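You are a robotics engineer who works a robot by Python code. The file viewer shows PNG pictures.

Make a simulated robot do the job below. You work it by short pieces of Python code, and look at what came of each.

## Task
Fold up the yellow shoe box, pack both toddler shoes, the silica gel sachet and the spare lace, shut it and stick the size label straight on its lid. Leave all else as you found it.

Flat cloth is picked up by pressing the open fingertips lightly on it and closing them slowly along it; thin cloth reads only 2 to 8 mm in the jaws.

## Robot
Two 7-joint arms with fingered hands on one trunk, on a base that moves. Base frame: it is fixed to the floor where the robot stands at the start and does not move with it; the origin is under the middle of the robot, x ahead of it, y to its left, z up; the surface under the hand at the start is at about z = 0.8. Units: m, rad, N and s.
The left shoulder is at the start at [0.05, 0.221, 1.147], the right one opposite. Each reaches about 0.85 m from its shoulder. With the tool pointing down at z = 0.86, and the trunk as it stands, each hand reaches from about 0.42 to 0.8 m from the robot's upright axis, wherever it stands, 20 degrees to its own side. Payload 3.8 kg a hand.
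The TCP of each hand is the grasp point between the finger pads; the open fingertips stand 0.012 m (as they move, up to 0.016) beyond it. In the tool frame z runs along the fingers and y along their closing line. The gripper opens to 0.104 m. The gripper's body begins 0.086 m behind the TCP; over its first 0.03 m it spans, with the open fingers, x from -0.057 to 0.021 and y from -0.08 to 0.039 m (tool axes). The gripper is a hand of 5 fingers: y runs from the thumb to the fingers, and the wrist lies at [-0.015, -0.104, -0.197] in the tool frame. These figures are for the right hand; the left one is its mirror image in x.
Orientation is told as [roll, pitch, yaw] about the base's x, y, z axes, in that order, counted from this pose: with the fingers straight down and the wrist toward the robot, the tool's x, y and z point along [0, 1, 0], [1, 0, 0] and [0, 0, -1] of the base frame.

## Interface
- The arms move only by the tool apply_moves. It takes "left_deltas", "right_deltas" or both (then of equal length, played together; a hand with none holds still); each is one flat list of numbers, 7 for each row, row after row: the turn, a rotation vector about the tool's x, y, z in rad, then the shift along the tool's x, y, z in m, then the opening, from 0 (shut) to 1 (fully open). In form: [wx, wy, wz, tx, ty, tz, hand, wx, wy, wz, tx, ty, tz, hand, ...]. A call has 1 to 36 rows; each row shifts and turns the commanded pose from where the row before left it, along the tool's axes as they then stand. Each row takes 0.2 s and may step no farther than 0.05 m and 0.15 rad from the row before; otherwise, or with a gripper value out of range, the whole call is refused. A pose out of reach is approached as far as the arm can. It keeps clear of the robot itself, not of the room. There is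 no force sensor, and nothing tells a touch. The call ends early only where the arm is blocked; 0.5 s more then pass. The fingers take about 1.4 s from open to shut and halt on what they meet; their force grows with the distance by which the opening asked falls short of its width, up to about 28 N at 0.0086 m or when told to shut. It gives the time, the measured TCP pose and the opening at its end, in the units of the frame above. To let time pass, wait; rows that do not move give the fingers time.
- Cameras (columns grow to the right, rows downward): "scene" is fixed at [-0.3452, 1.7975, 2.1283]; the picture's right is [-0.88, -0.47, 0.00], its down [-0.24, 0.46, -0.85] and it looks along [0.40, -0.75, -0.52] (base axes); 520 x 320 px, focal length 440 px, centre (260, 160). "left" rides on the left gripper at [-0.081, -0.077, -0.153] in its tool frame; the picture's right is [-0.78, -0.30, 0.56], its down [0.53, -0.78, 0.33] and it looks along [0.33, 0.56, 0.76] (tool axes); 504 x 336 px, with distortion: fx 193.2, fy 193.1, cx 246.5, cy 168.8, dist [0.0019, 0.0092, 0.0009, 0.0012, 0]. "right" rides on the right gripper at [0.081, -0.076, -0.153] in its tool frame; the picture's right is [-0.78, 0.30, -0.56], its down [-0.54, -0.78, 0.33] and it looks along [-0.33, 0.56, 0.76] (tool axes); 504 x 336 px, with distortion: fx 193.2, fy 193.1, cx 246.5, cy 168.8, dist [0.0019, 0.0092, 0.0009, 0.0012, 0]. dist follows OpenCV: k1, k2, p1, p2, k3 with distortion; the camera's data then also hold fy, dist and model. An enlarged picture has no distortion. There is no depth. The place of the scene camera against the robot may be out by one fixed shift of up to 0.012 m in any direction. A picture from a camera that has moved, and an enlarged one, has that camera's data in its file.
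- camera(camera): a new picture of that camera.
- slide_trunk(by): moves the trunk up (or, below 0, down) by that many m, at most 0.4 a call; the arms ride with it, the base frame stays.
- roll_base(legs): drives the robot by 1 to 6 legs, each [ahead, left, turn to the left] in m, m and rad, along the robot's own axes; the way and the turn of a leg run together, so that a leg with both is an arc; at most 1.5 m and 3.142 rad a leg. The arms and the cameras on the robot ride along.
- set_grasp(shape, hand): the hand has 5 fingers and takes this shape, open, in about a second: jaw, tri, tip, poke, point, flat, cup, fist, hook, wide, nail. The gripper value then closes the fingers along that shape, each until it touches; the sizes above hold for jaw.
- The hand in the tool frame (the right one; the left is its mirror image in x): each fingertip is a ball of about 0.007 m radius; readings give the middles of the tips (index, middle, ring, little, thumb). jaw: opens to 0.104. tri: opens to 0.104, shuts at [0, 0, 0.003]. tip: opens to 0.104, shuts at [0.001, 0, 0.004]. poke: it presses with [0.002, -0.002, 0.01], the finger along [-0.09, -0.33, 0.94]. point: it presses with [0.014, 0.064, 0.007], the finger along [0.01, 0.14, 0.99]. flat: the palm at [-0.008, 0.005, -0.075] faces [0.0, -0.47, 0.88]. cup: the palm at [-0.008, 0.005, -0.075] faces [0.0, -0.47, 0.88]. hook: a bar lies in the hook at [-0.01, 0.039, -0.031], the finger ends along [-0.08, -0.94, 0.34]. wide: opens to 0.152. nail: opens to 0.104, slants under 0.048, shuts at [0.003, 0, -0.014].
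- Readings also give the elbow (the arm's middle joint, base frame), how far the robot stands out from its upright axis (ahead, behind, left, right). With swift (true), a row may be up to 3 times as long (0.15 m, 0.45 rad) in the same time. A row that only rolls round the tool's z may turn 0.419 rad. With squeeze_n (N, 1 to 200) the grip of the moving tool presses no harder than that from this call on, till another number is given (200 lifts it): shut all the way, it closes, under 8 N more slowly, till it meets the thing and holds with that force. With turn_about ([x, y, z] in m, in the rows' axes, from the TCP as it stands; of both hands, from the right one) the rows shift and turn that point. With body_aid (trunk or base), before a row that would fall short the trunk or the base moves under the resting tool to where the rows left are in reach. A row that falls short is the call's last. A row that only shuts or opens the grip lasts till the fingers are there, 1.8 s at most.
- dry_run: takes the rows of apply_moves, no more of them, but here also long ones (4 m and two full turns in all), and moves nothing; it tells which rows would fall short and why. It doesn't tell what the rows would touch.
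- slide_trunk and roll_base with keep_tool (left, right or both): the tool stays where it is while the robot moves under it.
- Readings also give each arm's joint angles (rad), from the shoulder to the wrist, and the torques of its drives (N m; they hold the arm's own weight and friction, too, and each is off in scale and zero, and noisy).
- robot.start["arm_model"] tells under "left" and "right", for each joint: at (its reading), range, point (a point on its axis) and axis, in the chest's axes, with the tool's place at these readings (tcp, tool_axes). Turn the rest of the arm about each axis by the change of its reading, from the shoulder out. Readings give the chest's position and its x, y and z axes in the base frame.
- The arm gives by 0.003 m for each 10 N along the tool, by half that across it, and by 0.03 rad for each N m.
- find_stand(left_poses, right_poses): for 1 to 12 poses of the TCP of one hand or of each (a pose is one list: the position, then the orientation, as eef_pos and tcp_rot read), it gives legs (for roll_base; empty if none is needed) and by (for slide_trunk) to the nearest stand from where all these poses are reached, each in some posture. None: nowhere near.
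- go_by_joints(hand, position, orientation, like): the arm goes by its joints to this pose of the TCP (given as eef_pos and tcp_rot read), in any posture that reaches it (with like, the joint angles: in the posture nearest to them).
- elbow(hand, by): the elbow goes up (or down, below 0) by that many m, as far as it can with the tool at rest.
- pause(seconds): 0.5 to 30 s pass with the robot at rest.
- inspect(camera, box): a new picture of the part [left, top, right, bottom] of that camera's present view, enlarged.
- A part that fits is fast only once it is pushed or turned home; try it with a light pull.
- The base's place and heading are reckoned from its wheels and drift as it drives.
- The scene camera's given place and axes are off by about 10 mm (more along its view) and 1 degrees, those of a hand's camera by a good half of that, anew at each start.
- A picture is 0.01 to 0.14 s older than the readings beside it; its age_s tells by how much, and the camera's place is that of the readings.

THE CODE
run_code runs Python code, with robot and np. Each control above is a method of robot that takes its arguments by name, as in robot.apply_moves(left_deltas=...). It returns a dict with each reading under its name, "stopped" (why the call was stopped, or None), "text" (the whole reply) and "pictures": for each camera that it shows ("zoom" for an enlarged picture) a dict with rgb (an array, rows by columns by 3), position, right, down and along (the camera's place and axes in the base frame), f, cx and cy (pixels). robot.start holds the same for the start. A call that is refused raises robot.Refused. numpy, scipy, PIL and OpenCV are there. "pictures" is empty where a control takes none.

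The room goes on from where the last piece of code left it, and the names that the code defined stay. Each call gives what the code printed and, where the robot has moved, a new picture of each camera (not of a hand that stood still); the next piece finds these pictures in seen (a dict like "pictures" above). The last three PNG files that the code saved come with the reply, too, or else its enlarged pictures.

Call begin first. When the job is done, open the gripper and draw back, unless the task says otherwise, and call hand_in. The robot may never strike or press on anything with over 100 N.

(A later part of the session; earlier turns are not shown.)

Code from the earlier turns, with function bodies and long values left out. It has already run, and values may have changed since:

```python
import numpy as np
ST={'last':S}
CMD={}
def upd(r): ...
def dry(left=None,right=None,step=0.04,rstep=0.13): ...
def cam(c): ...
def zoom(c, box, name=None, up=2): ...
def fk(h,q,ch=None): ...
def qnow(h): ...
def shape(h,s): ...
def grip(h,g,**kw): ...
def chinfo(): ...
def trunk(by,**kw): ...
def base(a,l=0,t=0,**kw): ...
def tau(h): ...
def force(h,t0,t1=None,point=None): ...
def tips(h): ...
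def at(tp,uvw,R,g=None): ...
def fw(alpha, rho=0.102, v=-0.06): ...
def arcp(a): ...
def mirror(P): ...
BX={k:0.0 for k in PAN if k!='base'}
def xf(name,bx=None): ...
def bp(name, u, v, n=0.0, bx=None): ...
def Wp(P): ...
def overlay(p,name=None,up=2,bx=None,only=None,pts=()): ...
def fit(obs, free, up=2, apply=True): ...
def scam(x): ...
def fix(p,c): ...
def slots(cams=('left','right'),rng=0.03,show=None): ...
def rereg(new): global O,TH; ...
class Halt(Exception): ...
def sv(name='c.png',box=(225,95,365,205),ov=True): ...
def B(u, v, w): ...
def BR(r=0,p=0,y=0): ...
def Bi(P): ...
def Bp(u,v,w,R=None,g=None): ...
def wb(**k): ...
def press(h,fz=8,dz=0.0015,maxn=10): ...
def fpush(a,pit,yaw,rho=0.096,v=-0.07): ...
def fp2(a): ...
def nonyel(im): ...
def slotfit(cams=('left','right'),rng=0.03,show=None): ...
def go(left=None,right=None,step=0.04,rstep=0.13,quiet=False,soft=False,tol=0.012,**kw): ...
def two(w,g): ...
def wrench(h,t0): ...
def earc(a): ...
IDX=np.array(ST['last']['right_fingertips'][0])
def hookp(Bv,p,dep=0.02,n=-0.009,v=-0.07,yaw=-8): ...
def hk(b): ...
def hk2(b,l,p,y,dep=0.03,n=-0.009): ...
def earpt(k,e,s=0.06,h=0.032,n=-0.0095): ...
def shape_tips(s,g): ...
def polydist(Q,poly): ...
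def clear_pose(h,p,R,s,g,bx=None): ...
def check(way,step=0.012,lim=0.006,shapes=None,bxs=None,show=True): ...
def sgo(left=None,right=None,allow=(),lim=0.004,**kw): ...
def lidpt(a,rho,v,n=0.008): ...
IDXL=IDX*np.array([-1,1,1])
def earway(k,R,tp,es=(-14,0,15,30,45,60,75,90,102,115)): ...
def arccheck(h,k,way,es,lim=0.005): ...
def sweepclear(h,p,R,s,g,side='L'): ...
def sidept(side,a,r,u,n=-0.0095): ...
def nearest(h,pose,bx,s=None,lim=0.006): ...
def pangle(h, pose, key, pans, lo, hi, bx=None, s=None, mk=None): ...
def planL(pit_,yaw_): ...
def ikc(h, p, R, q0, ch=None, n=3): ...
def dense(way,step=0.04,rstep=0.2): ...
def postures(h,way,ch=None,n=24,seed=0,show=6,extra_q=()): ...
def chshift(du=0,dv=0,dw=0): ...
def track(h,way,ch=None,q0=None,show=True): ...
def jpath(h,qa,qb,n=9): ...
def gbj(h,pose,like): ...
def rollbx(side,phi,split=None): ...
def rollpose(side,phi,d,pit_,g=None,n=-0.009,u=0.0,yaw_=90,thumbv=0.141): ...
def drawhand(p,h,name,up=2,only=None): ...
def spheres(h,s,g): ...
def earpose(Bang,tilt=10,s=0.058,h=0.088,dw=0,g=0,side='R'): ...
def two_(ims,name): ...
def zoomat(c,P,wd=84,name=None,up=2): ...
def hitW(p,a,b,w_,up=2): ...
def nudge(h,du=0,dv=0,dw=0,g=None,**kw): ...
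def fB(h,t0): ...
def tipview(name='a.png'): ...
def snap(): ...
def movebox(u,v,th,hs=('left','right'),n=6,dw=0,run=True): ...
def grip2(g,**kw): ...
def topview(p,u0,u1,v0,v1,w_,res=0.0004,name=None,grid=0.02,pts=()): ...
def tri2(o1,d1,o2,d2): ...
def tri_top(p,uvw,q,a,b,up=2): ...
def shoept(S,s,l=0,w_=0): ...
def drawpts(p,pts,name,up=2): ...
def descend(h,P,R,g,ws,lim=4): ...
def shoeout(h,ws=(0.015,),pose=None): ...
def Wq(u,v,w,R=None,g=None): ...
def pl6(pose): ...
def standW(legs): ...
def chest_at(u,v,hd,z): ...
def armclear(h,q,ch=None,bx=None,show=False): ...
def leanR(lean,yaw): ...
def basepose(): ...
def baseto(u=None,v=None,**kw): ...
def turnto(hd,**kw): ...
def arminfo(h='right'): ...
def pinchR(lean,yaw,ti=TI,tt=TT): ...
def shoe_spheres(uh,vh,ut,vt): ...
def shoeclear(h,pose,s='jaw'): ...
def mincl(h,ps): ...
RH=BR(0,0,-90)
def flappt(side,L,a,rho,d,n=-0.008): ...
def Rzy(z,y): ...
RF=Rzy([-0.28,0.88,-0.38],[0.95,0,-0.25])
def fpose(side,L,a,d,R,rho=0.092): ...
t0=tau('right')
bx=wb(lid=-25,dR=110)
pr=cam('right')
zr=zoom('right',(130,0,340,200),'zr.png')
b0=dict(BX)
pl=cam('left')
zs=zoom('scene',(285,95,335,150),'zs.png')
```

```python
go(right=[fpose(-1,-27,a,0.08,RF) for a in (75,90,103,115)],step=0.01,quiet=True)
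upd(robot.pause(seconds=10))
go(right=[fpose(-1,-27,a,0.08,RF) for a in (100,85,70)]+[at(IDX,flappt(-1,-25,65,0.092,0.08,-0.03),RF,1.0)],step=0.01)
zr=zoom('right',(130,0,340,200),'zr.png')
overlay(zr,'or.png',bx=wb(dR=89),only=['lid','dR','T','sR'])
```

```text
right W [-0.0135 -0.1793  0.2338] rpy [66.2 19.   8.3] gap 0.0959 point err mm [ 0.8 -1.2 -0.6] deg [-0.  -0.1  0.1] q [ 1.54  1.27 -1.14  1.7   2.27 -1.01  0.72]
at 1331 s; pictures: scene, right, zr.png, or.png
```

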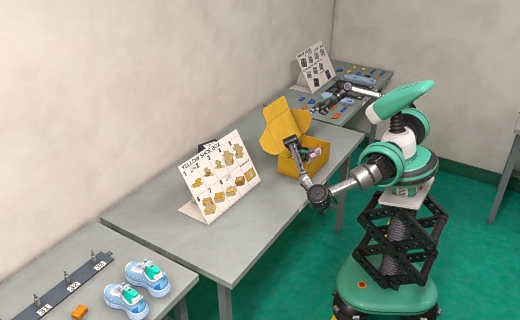

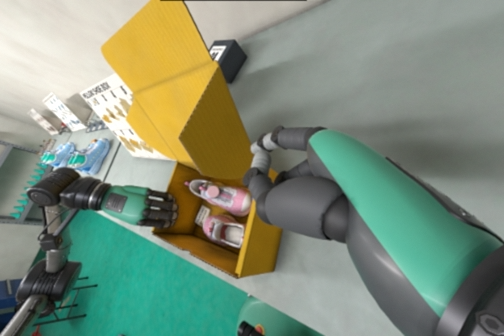

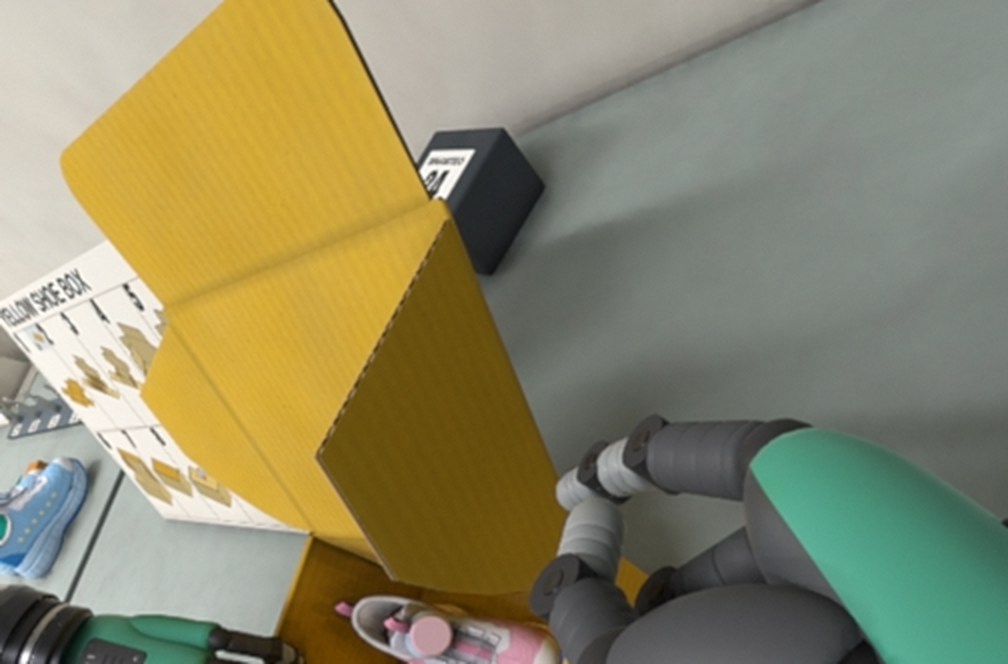

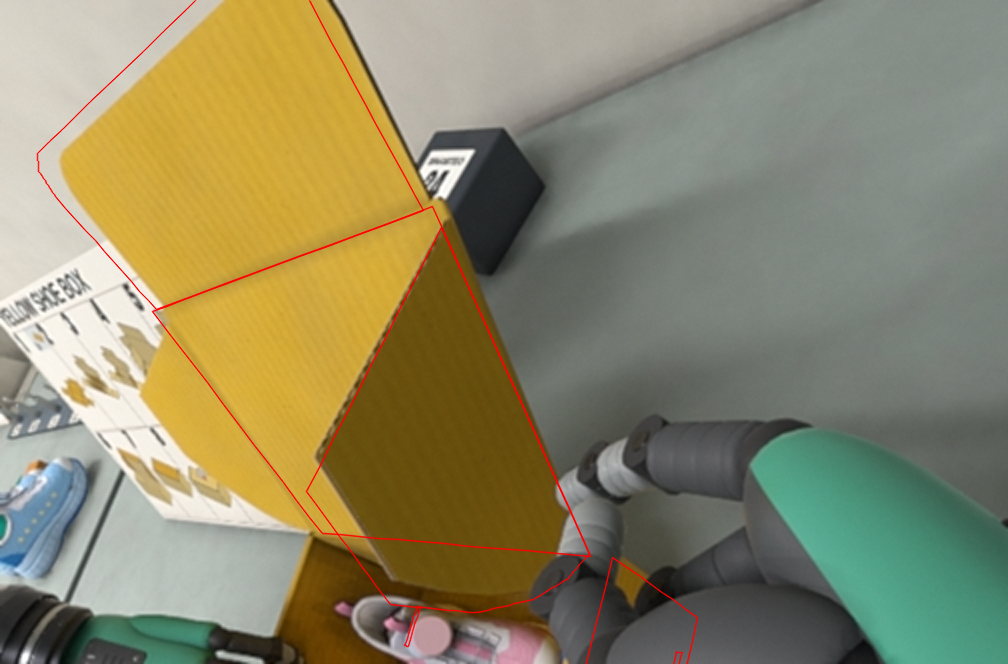

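```python
fit([(zr,'dR',0.327,-0.2225,317,457),(zr,'lid',0.372,-0.117,443,201),(zr,'lid',0.372,0.117,166,310),(zr,'dR',0.365,-0.117,449,222)],['lid','dR'])
# left lets go
nudge('left',dw=0.007); grip('left',0.3)
go(left=Bp(-0.052,0.1255,0.16,RH,0.3),step=0.015,quiet=True)
sgo(left=Bp(-0.07,0.30,0.24,BR(0,0,-50),0.3),right=Bp(-0.06,-0.27,0.24,BR(15,0,10),1.0))
shape('right','jaw'); shape('left','point')
RG=BR(0,0,0)
ps=Bp(-0.0865,0.055,0.094,RG,0.25); print(nearest('right',ps,BX,lim=0.01),shoeclear('right',ps))
way=[Bp(-0.11,-0.15,0.21,RG,0.25),Bp(-0.0865,0.055,0.17,RG,0.25)]
track('right',[(CMD['right'][0],CMD['right'][1],1.0)]+way+[ps])
sgo(right=way)
pl=cam('left'); pr=cam('right'); overlay(pl,'ol.png'); overlay(pr,'or.png')
```

```text
{'lid': -29.4732, 'dR': 86.9709} res mm [ 0.3  3.1  0.9 -1.  -1.7 -4.   1.8 -1.4]
check(17): clear
left W [-0.0825  0.3179  0.2403] rpy [  0.   -0.1 -51.5] gap 0.0302 jaw err mm [ 1.7 -0.1  0.3] deg [-0.  -0.  -0.2] q [ 1.19  1.27 -0.42  1.86  1.81 -1.57 -0.34]
right W [-0.0875 -0.2533  0.2397] rpy [15.  -0.1  8.6] gap 0.0959 point err mm [-0.4 -1.2 -0.3] deg [ 0.  -0.1 -0.1] q [ 1.72  1.5  -1.04  2.12  1.69 -1.28  0.6 ]
[('thumb', 'F', 10)] {'shB': ('lit', 19), 'shA': ('ring', 71)}
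err 0.000 margins [0.85 0.69 0.83 0.11 1.18 0.29 1.21] at [10 12 12  4  0  4 12] of 13 end [ 2.02  0.29 -1.74  2.01  1.09 -1.51  1.79]
check(30): clear
right W [-0.1039  0.074   0.1684] rpy [ 0.1 -0.1 -1.6] gap 0.0263 jaw err mm [ 2.4  0.6 -1.6] deg [ 0.1 -0.1 -0.3] q [ 1.88  0.29 -1.4   1.97  1.07 -1.78  1.61]
at 1343 s; pictures: scene, right, left, ol.png, or.png
```

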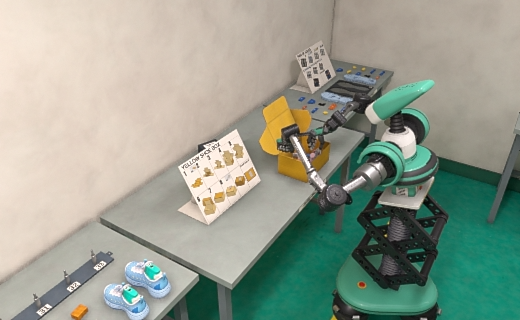

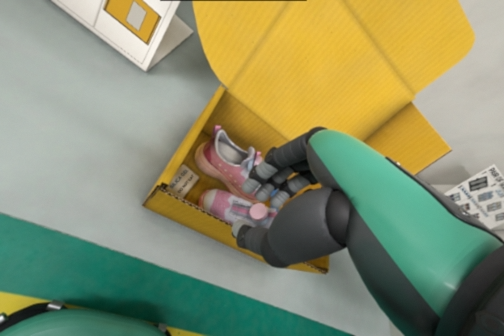

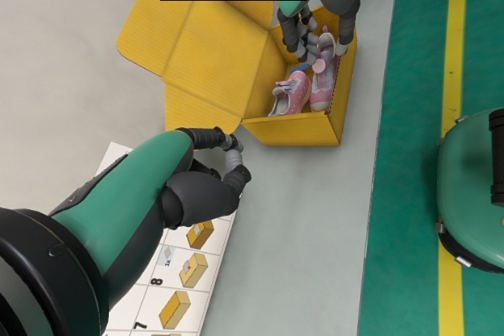

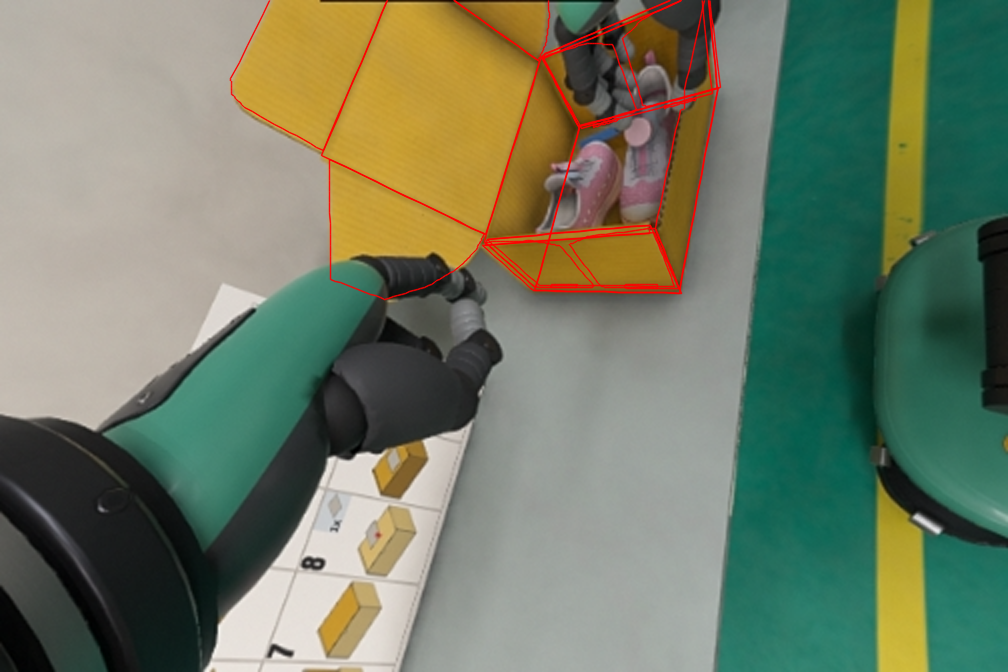

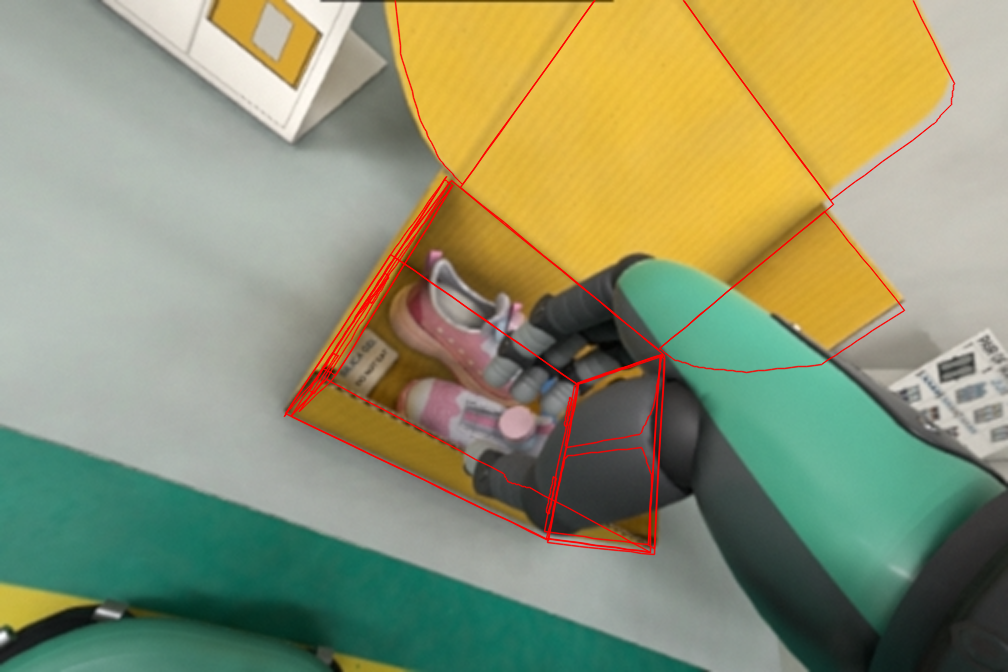

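```python
go(right=Bp(-0.0875,0.055,0.094,RG,0.25),step=0.012,quiet=True)
grip('right',0.0,squeeze_n=25); print(ST['last']['right_finger_gap'],ST['last']['right_fingertips'])
press('right',fz=12)
RFL=Rzy([-0.28,-0.88,-0.38],[0.95,0,-0.25])
L0=-29.5
pre=[Bp(-0.03,0.34,0.26,BR(-30,0,-25),1.0),at(IDXL,flappt(1,L0,0,0.092,0.14,-0.016),RFL,1.0),at(IDXL,flappt(1,L0,0,0.092,0.087,-0.016),RFL,1.0)]
stl=((-29,0),(-22,12),(-16,25),(-15,35),(-16,50),(-18,65),(-21,80),(-24,95),(-26,115))
wayl=[fpose(1,L,a,0.082,RFL) for L,a in stl]
track('left',[(CMD['left'][0],CMD['left'][1],1.0)]+pre+wayl)
for (L,a),ps in zip(stl,wayl): print(L,a,nearest('left',ps,wb(lid=L,dL=a),'point',lim=0.03))
check(dict(left=pre),lim=0.03)
sgo(left=pre[:2]); arminfo('left')
sgo(left=pre[2],step=0.015,lim=0.002)
pl=cam('left'); pr=cam('right'); overlay(pl,'ol.png'); overlay(pr,'or.png')
```

```text
0.0001 [[0.0057, 0.0013, 0.0038], [-0.0118, 0.0031, 0.0029], [-0.028, 0.003, 0.0016], [-0.0422, 0.0044, -0.0127], [-0.0004, -0.0091, 0.0019]]
right press 4 F [-3.2 -2.8 14.4] lag mm 5.8 tips w [0.0896 0.0909 0.0926 0.1056 0.0919] TCP [-0.0852  0.0571  0.0938]
err 0.000 margins [1.6  1.24 1.87 0.65 0.81 0.43 1.98] at [ 6 10 10  0 15  4 19] of 20 end [ 1.19  0.97 -0.64  1.79  1.87 -1.14  1.02]
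-29 0 [('idx', 'dL', -4), ('thumb', 'dL', 13), ('mid', 'dL', 20)]
-22 12 [('idx', 'dL', 0), ('thumb', 'dL', 8), ('mid', 'dL', 20)]
-16 25 [('idx', 'dL', 0), ('thumb', 'dL', 4), ('mid', 'dL', 23)]
-15 35 [('idx', 'dL', 0), ('thumb', 'dL', 5), ('mid', 'dL', 25)]
-16 50 [('idx', 'dL', 0), ('thumb', 'dL', 10)]
-18 65 [('idx', 'dL', 0), ('thumb', 'dL', 16)]
-21 80 [('idx', 'dL', -1), ('thumb', 'dL', 22)]
-24 95 [('idx', 'dL', -1), ('thumb', 'dL', 29)]
-26 115 [('idx', 'dL', -1)]
check(27): l idx-dL 5@26; l thumb-dL 8@26; l mid-dL 22@26
check(22): clear
left W [0.0706 0.288  0.1966] rpy [-66.4  19.1 -10.9] gap 0.0962 point err mm [ 0.1  0.  -0.6] deg [-0.1  0.1 -0.1] q [ 1.33  0.81 -0.58  0.98  1.92 -1.5   0.44]
left arm clear 0.145 to card; elbow [-0.284  0.433  0.21 ] [-0.283  0.433  0.212] q [ 1.33  0.81 -0.58  0.98  1.92 -1.5   0.44]
check(5): clear
left W [0.07   0.2338 0.1959] rpy [-66.3  19.1 -11. ] gap 0.0962 point err mm [ 0.7 -1.1 -1.3] deg [-0.1  0.1 -0.1] q [ 1.27  0.79 -0.58  1.15  1.89 -1.4   0.56]
at 1353 s; pictures: scene, right, left, ol.png, or.png
```

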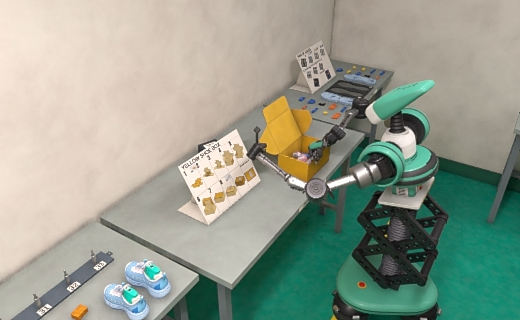

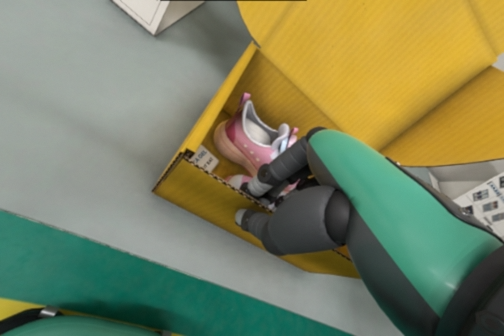

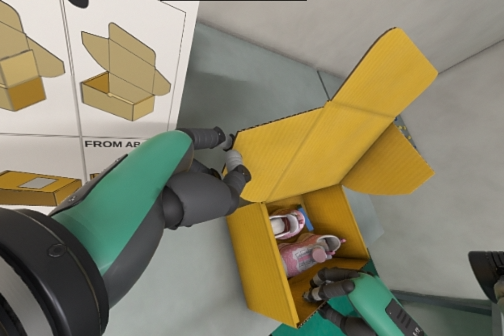

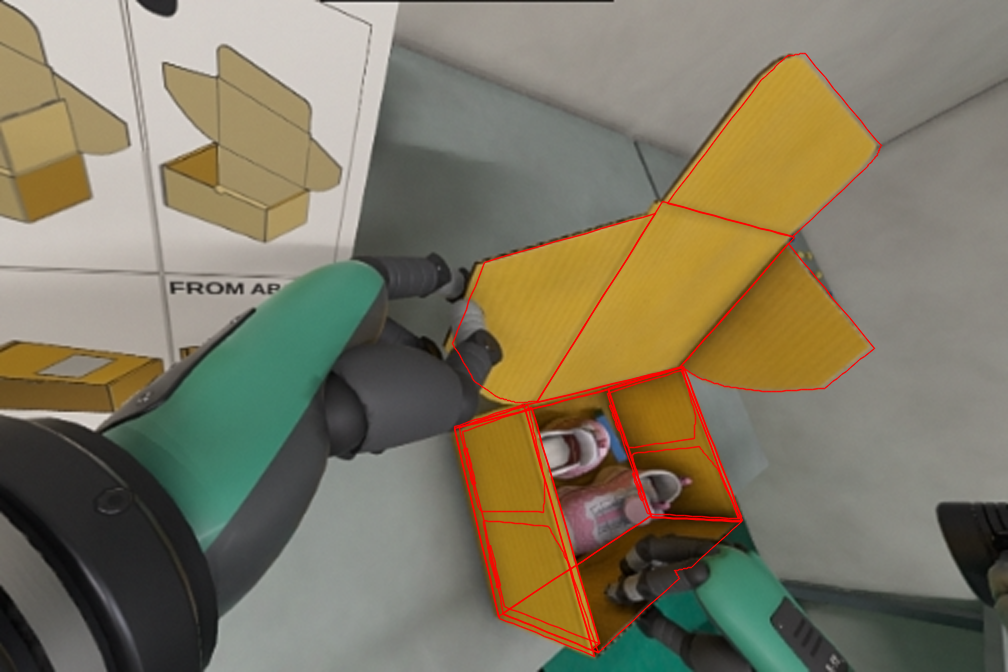

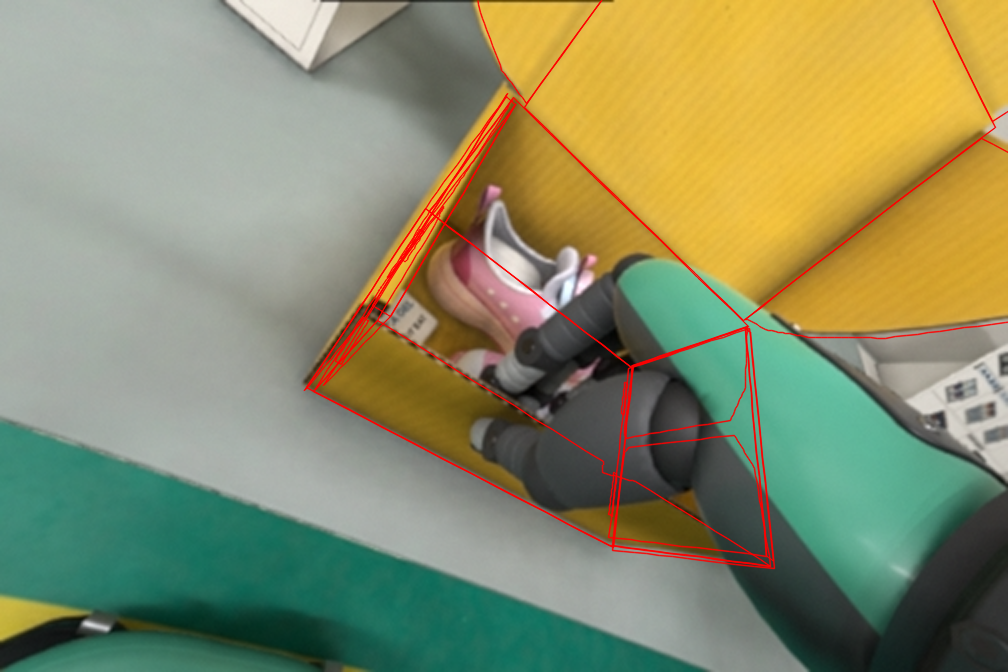

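```python
BX['v']=0.0185
go(left=[fpose(1,L,a,0.084,RFL) for L,a in ((-29,0),(-22,12),(-16,25),(-15,35))],step=0.008,quiet=True)
pl=cam('left'); overlay(pl,'ol0.png',bx=wb(lid=-15,dL=35),only=['lid','dL','dR','T','sL'])
go(left=[fpose(1,L,a,0.08,RFL) for L,a in ((-16,50),(-18,65),(-21,80),(-23,95),(-26,115))],step=0.008)
pl=cam('left'); overlay(pl,'ol.png',bx=wb(lid=-26,dL=115),only=['lid','dL','dR','T','sL'])
```

```text
left W [-0.0194  0.1252  0.2416] rpy [-66.3  19.  -10.9] gap 0.0001 point err mm [ 0.5 -0.1 -0.2] deg [-0.1  0.  -0.1] q [ 1.14  0.94 -0.58  1.78  1.85 -1.17  1.02]
at 1359 s; pictures: scene, left, ol0.png, ol.png
```

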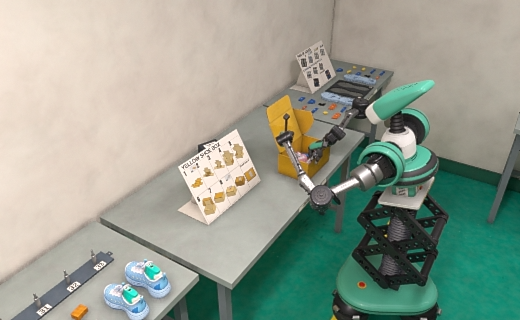

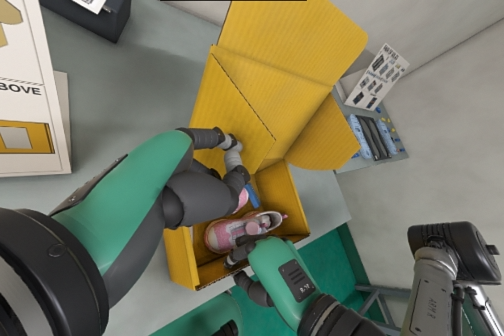

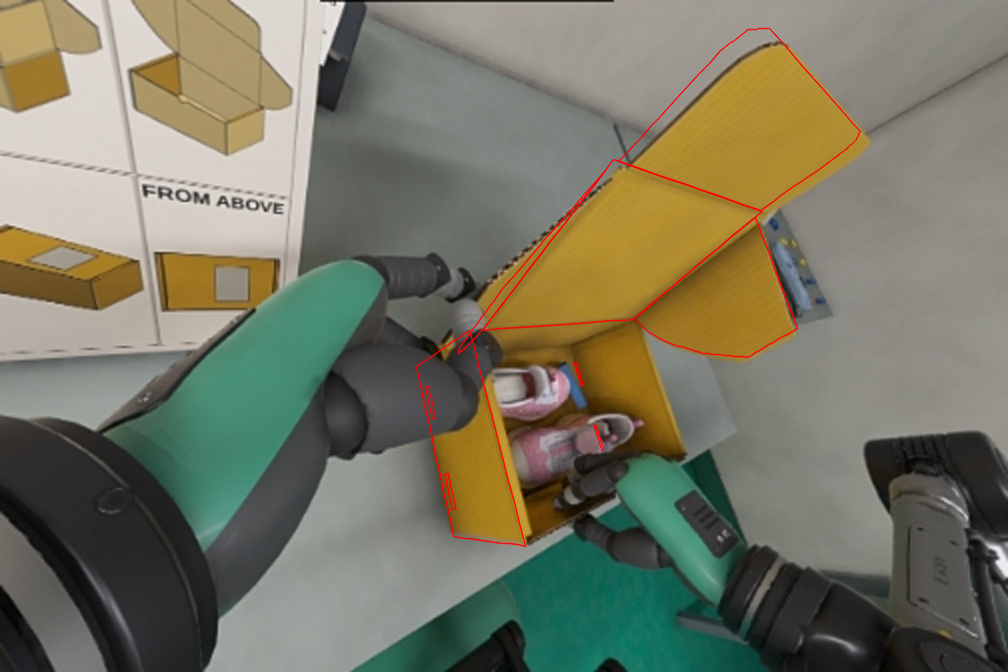

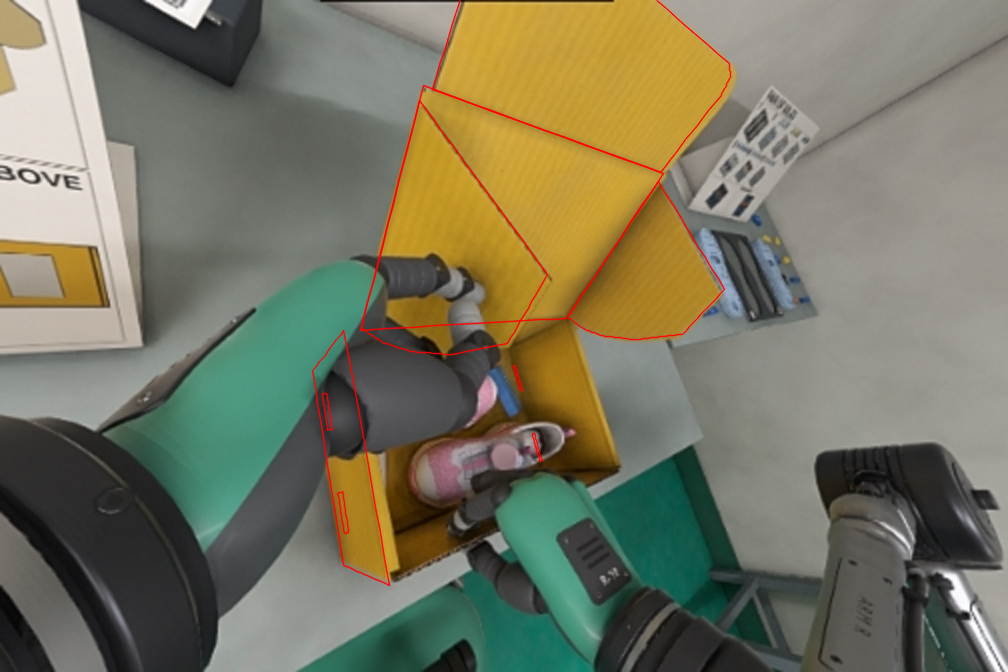

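```python
upd(robot.pause(seconds=12))
go(left=[fpose(1,-27,a,0.08,RFL) for a in (100,85,70)]+[at(IDXL,flappt(1,-25,65,0.092,0.08,-0.03),RFL,1.0)],step=0.01)
BX.update(lid=-28,dL=88)
zl=zoom('left',(170,0,420,200),'zl.png'); overlay(zl,'ol.png',only=['lid','dL','dR','T'])
pr=cam('right'); overlay(pr,'or.png',only=['lid','dL','dR','T'])
```

```text
left W [-0.0044  0.2116  0.2343] rpy [-66.3  19.1 -10.9] gap 0.0001 point err mm [ 1.1 -1.  -0.1] deg [-0.1  0.1 -0.1] q [ 1.11  1.02 -0.51  1.59  1.99 -1.29  0.78]
at 1374 s; pictures: scene, left, zl.png, ol.png, or.png
```

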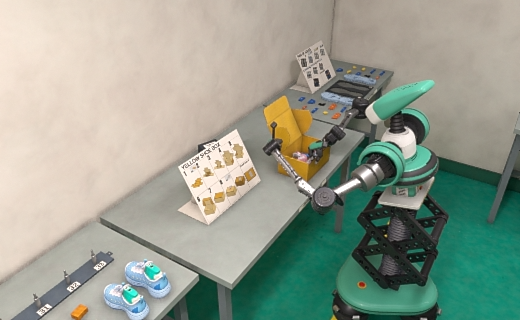

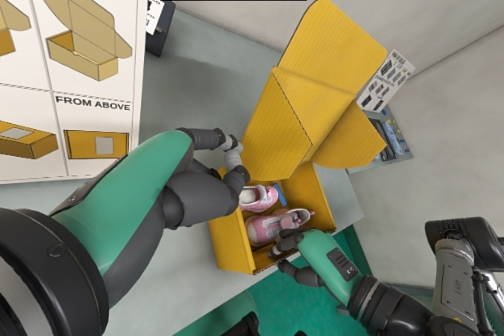

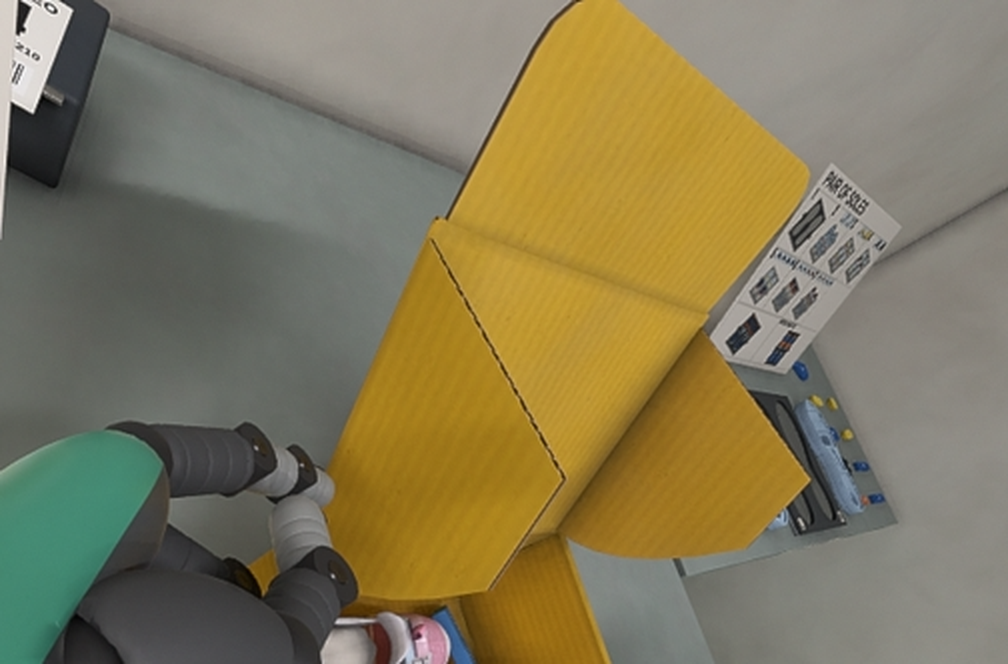

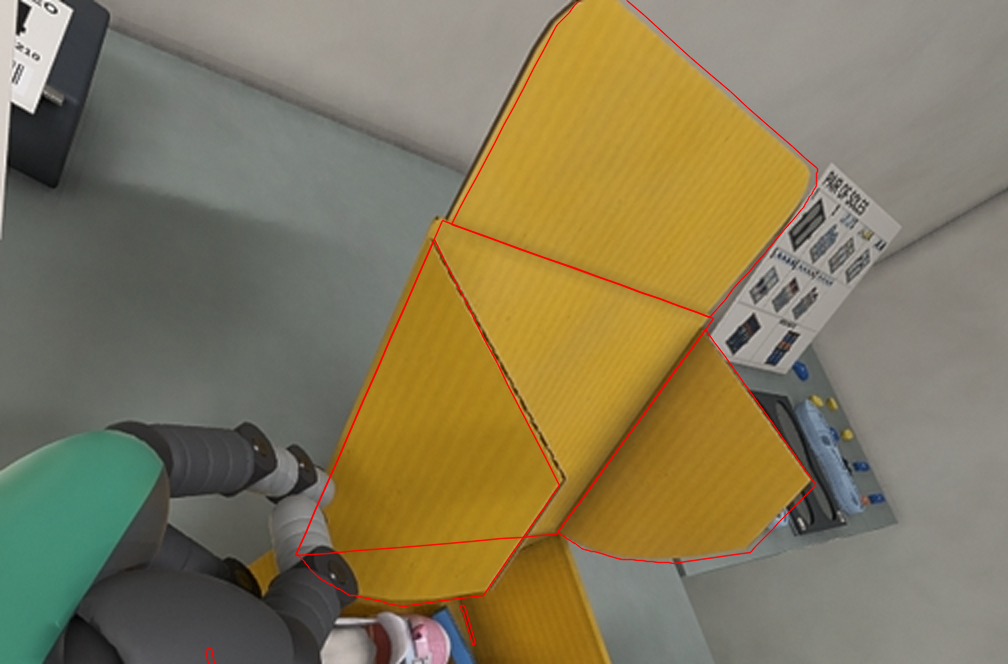

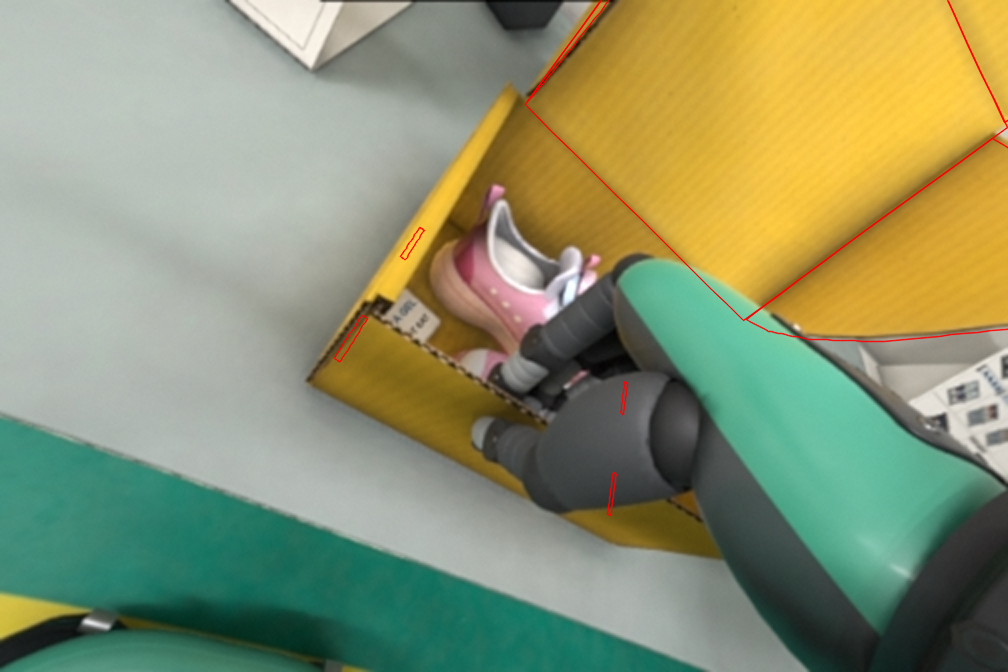

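```python
BX.update(lid=-29,dL=90,dR=87,T=6)
def tuckpt(L,T,s,v,n=-0.008): return bp('T',0.372+s,v,n,wb(lid=L,T=T))
def Rl(t):
    y=(1-t)*np.array([0.97,0,-0.1])+t*np.array([0.45,0,-0.85]); z=(1-t)*np.array([-0.22,-0.93,-0.2])+t*np.array([-0.25,-0.85,-0.4])
    return Rzy(z,y)
stl=[(-29,6),(-15,8),(0,11),(12,13),(22,13),(32,13),(42,13)]
wayl=[at(IDXL,tuckpt(L,T,0.03,0.097),Rl(min(1,max(0,(L+15)/50))),1.0) for L,T in stl]
pre=[at(IDXL,tuckpt(-29,6,0.0,0.20,0.02),Rl(0),1.0),at(IDXL,tuckpt(-29,6,0.03,0.15,-0.016),Rl(0),1.0),at(IDXL,tuckpt(-29,6,0.03,0.097,-0.016),Rl(0),1.0)]
track('left',[(CMD['left'][0],CMD['left'][1],1.0)]+pre+wayl)
def handgap(pl_,pr_,sl='point',sr='jaw'):
    _,Pl,rl=clear_pose('left',pl_[0],pl_[1],sl,pl_[2]); _,Pr,rr=clear_pose('right',pr_[0],pr_[1],sr,pr_[2])
    return round(float((np.linalg.norm(Pl[:,None]-Pr[None],axis=-1)-rl[:,None]-rr[None]).min()),3)
cr=(CMD['right'][0],CMD['right'][1],0.0)
for (L,T),ps in zip(stl,wayl): print(L,nearest('left',ps,wb(lid=L,T=T),'point',lim=0.012),handgap(ps,cr),[x for x in nearest('right',cr,wb(lid=L,T=T),lim=0.04) if x[1] in('lid','T','dL','dR')])
check(dict(left=pre),lim=0.015); dry(left=pre+wayl);
```

```text
err 0.000 margins [1.27 0.95 1.7  0.61 0.83 0.38 1.03] at [16  7 17 17  3 16 17] of 18 end [ 1.69  0.99 -0.87  1.9   1.98 -1.6   1.97]
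-29 [('idx', 'T', -2)] 0.227 []
-15 [('idx', 'T', -1)] 0.203 []
0 [('idx', 'T', 0), ('thumb', 'T', 6)] 0.178 []
12 [('idx', 'T', 0), ('thumb', 'T', 1)] 0.146 []
22 [('idx', 'T', 0), ('thumb', 'T', 9)] 0.119 []
32 [('idx', 'T', 0)] 0.09 []
42 [('idx', 'T', 0)] 0.057 []
check(19): l idx-T 6@18; l thumb-T 11@18
every row is in reach
left fingertips at the last pose, as now bent (base frame): [[0.38, 0.021, 1.068], [0.343, 0.069, 1.138], [0.331, 0.082, 1.136], [0.324, 0.091, 1.132], [0.374, 0.037, 1.106]]
at 1374 s; pictures: scene
```

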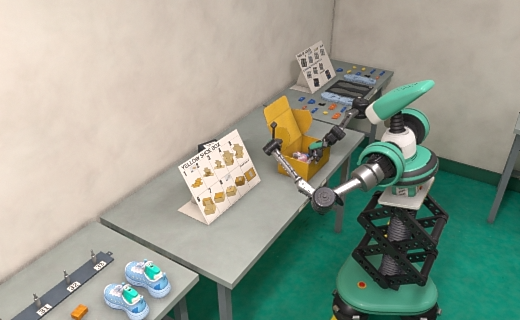

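```python
sgo(left=pre[:2],quiet=True); sgo(left=pre[2],step=0.012,quiet=True)
pl=cam('left'); overlay(pl,'ol0.png',only=['lid','dL','dR','T'])
go(left=wayl[:4],step=0.012,rstep=0.06)
BX.update(lid=12,T=13)
pl=cam('left'); overlay(pl,'ol.png',only=['lid','dL','dR','T','rL','rR'])
pr=cam('right'); overlay(pr,'or.png',only=['lid','dL','dR','T'])
```

```text
check(14): clear
check(5): clear
left W [-0.0281  0.1218  0.3414] rpy [-66.5  36.3  -1.5] gap 0.0001 point err mm [ 0.4 -0.5 -0.4] deg [ 0.1 -0.1  0.2] q [ 1.52  0.89 -0.7   1.69  1.87 -1.43  1.52]
at 1381 s; pictures: scene, left, ol0.png, ol.png, or.png
```

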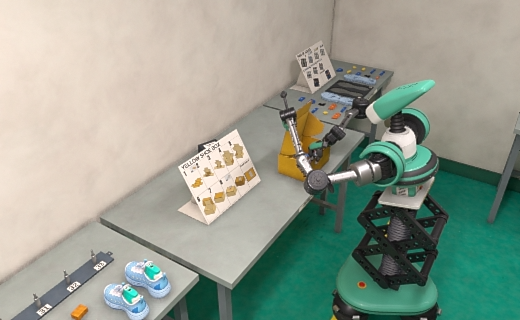

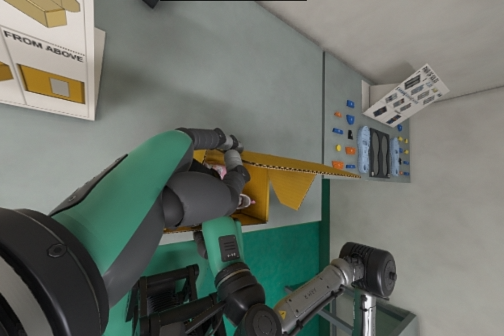

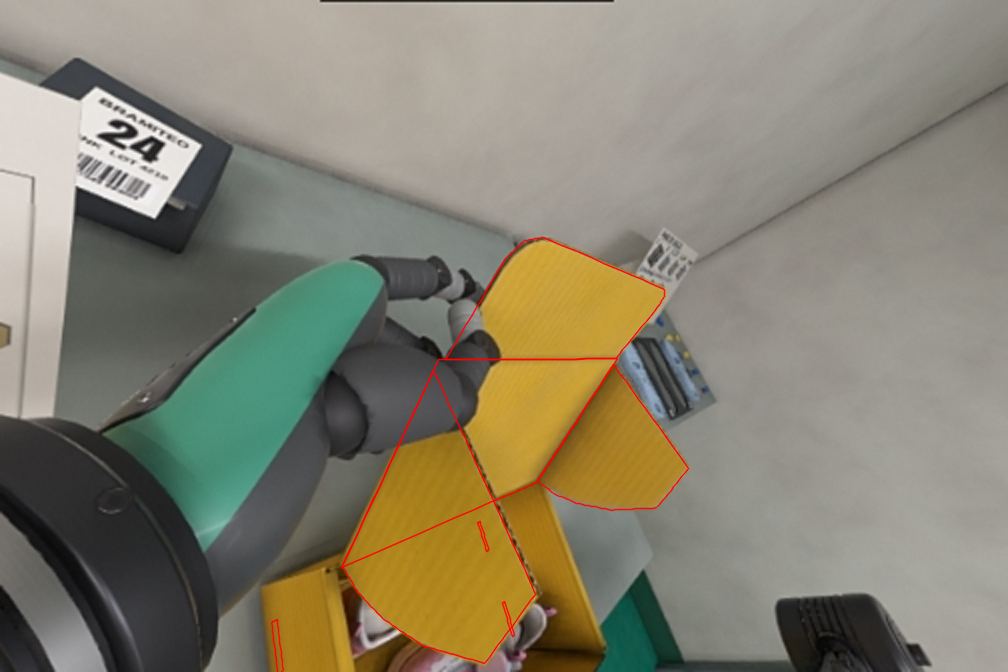

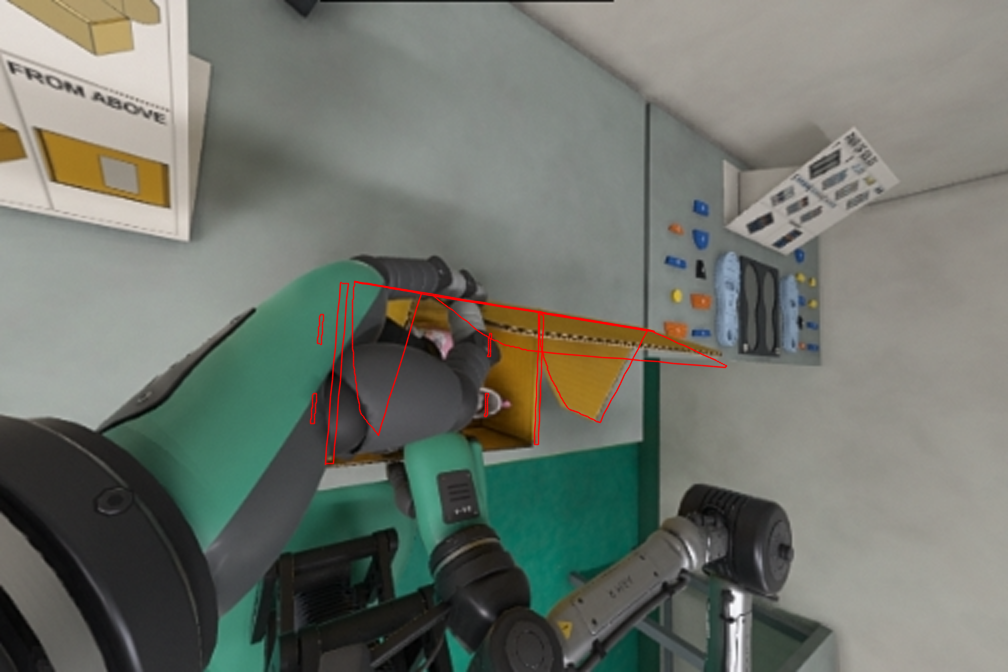

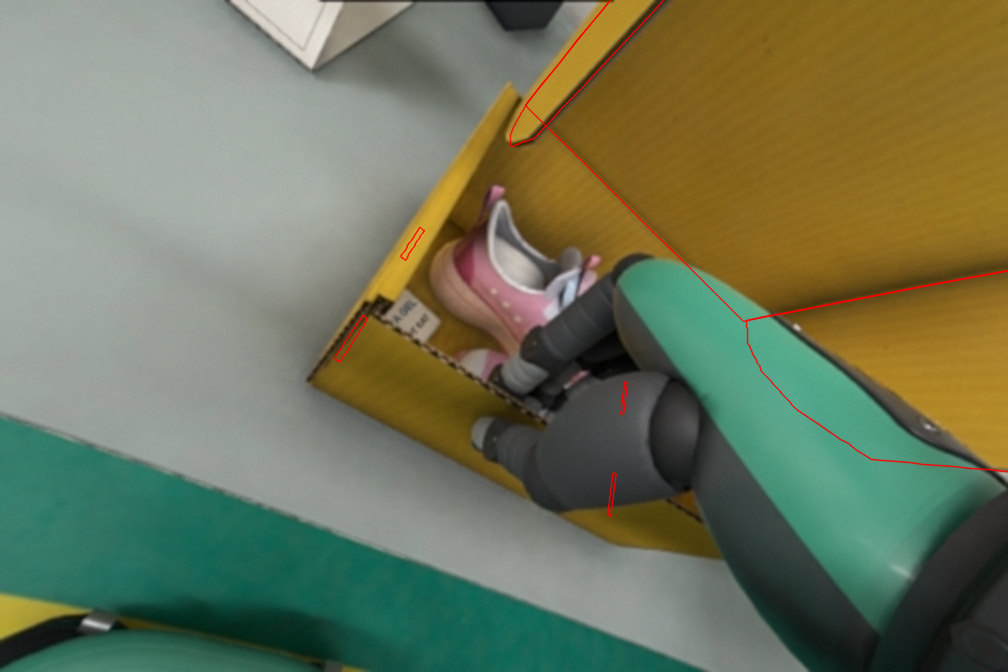

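```python
t0=tau('left')
for (L,T),ps in list(zip(stl,wayl))[4:]:
    go(left=ps,step=0.01,rstep=0.06,quiet=True); print(L,fB('left',t0))
BX.update(lid=43,T=9)
pl=cam('left'); overlay(pl,'ol.png',only=['lid','dL','dR','T','rL','rR'])
pr=cam('right'); overlay(pr,'or.png',only=['lid','dL','dR','T'])
sv('sv.png',(255,85,385,205))
```

```text
22 [0.  0.6 0.2]
32 [0.3 1.1 1.4]
42 [0.2 0.3 1.9]
at 1385 s; pictures: scene, left, ol.png, or.png, sv.png
```

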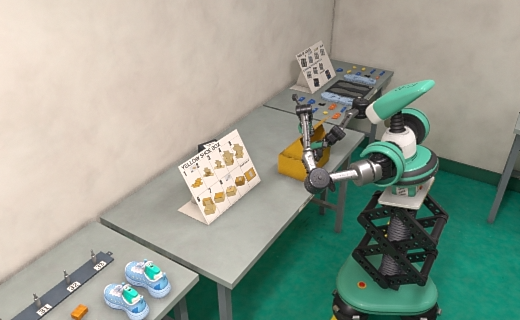

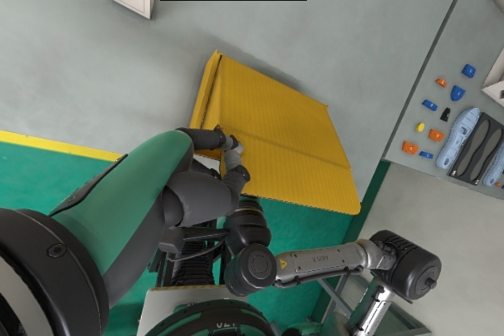

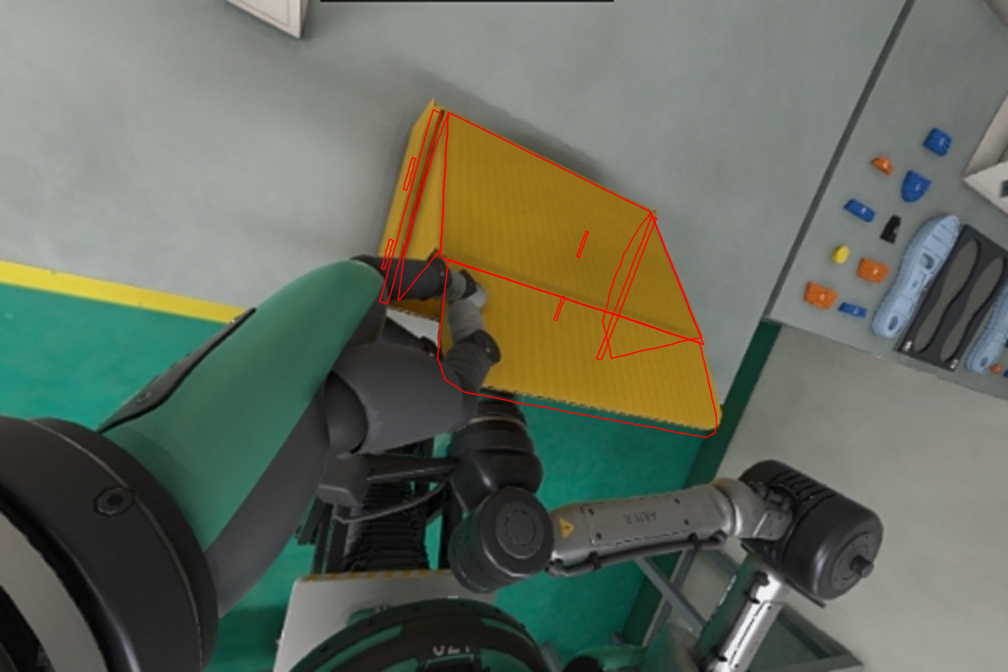

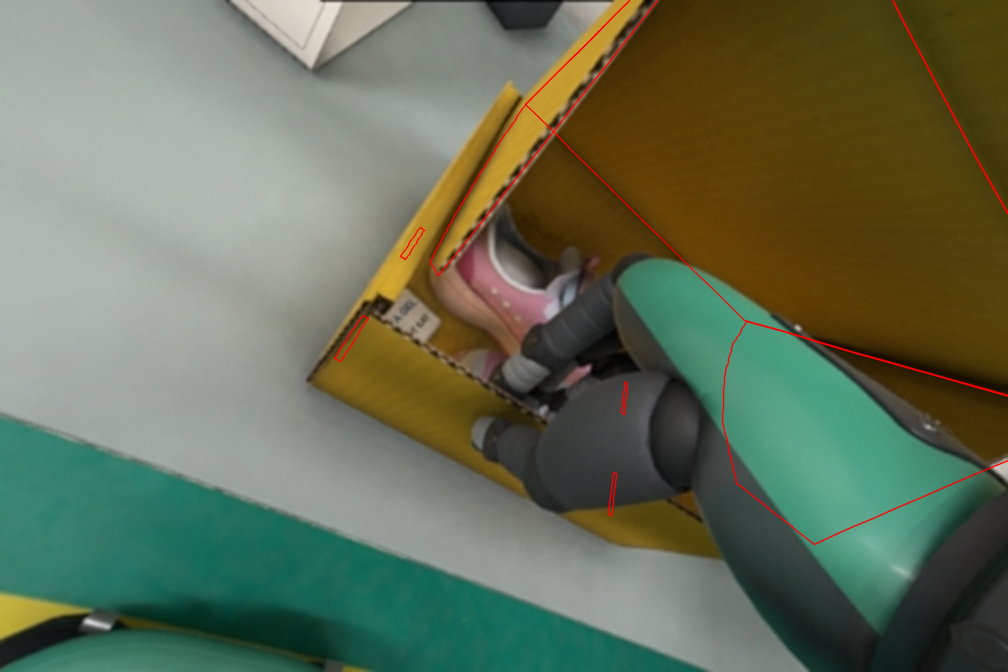

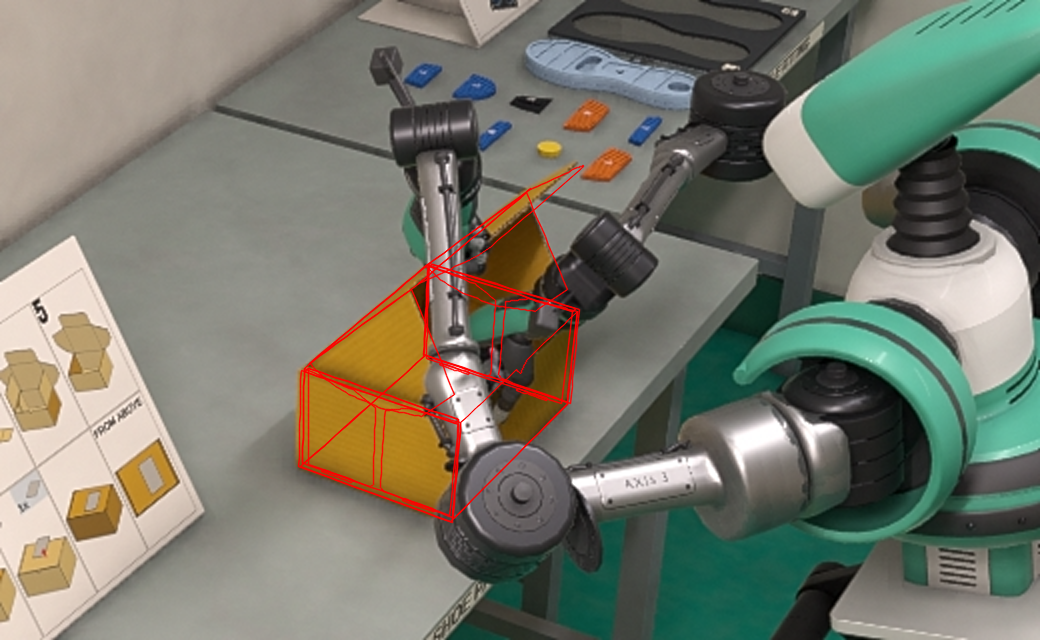

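```python
upd(robot.pause(seconds=15))
go(left=[wayl[5],wayl[4],wayl[3],at(IDXL,tuckpt(5,6,0.03,0.097),Rl(0.5),1.0)],step=0.012,rstep=0.06,quiet=True)
go(left=at(IDXL,tuckpt(5,6,0.03,0.17),Rl(0.5),1.0),step=0.02,quiet=True)
BX.update(lid=20,T=3)
pl=cam('left'); overlay(pl,'ol.png',only=['lid','dL','dR','T','rL','rR'])
nudge('right',dw=0.006); grip('right',0.25)
sgo(right=[Bp(-0.0875,0.055,0.14,RG,0.25),Bp(-0.16,0.0,0.17,RG,0.25),Bp(-0.17,-0.20,0.19,BR(0,0,25),0.25)],step=0.015,allow=('F',))
pr=cam('right'); overlay(pr,'or.png')
sv('sv.png',(255,85,385,205))
```

```text
check(29): clear
NOTE: ['right hand out of reach, approached as far as the arm can: row 17 (row 17: joint 4 at its end (1 is at the shoulder); short by 0.009 m and 0.017 rad)']
right W [-0.1839 -0.0558  0.1777] rpy [0.1 0.2 8.2] gap 0.0245 jaw err mm [ 11.5 121.8 -12.3] deg [  0.1   0.2 -15.5] q [ 2.05  0.87 -1.42  2.51  1.32 -1.6   1.49]
Traceback (most recent call last):
  File "code253", line 7, in <module>
    sgo(right=[Bp(-0.0875,0.055,0.14,RG,0.25),Bp(-0.16,0.0,0.17,RG,0.25),Bp(-0.17,-0.20,0.19,BR(0,0,25),0.25)],step=0.015,allow=('F',))
    ~~~^^^^^^^^^^^^^^^^^^^^^^^^^^^^^^^^^^^^^^^^^^^^^^^^^^^^^^^^^^^^^^^^^^^^^^^^^^^^^^^^^^^^^^^^^^^^^^^^^^^^^^^^^^^^^^^^^^^^^^^^^^^^^^^^
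  File "code86", line 67, in sgo
    return go(left=left,right=right,**kw)
  File "code44", line 18, in go
    if not soft: raise Halt('short' if short else 'contact error')
                 ^^^^^^^^^^^^^^^^^^^^^^^^^^^^^^^^^^^^^^^^^^^^^^^^^
Halt: short
at 1411 s; pictures: scene, right, left, ol.png
```

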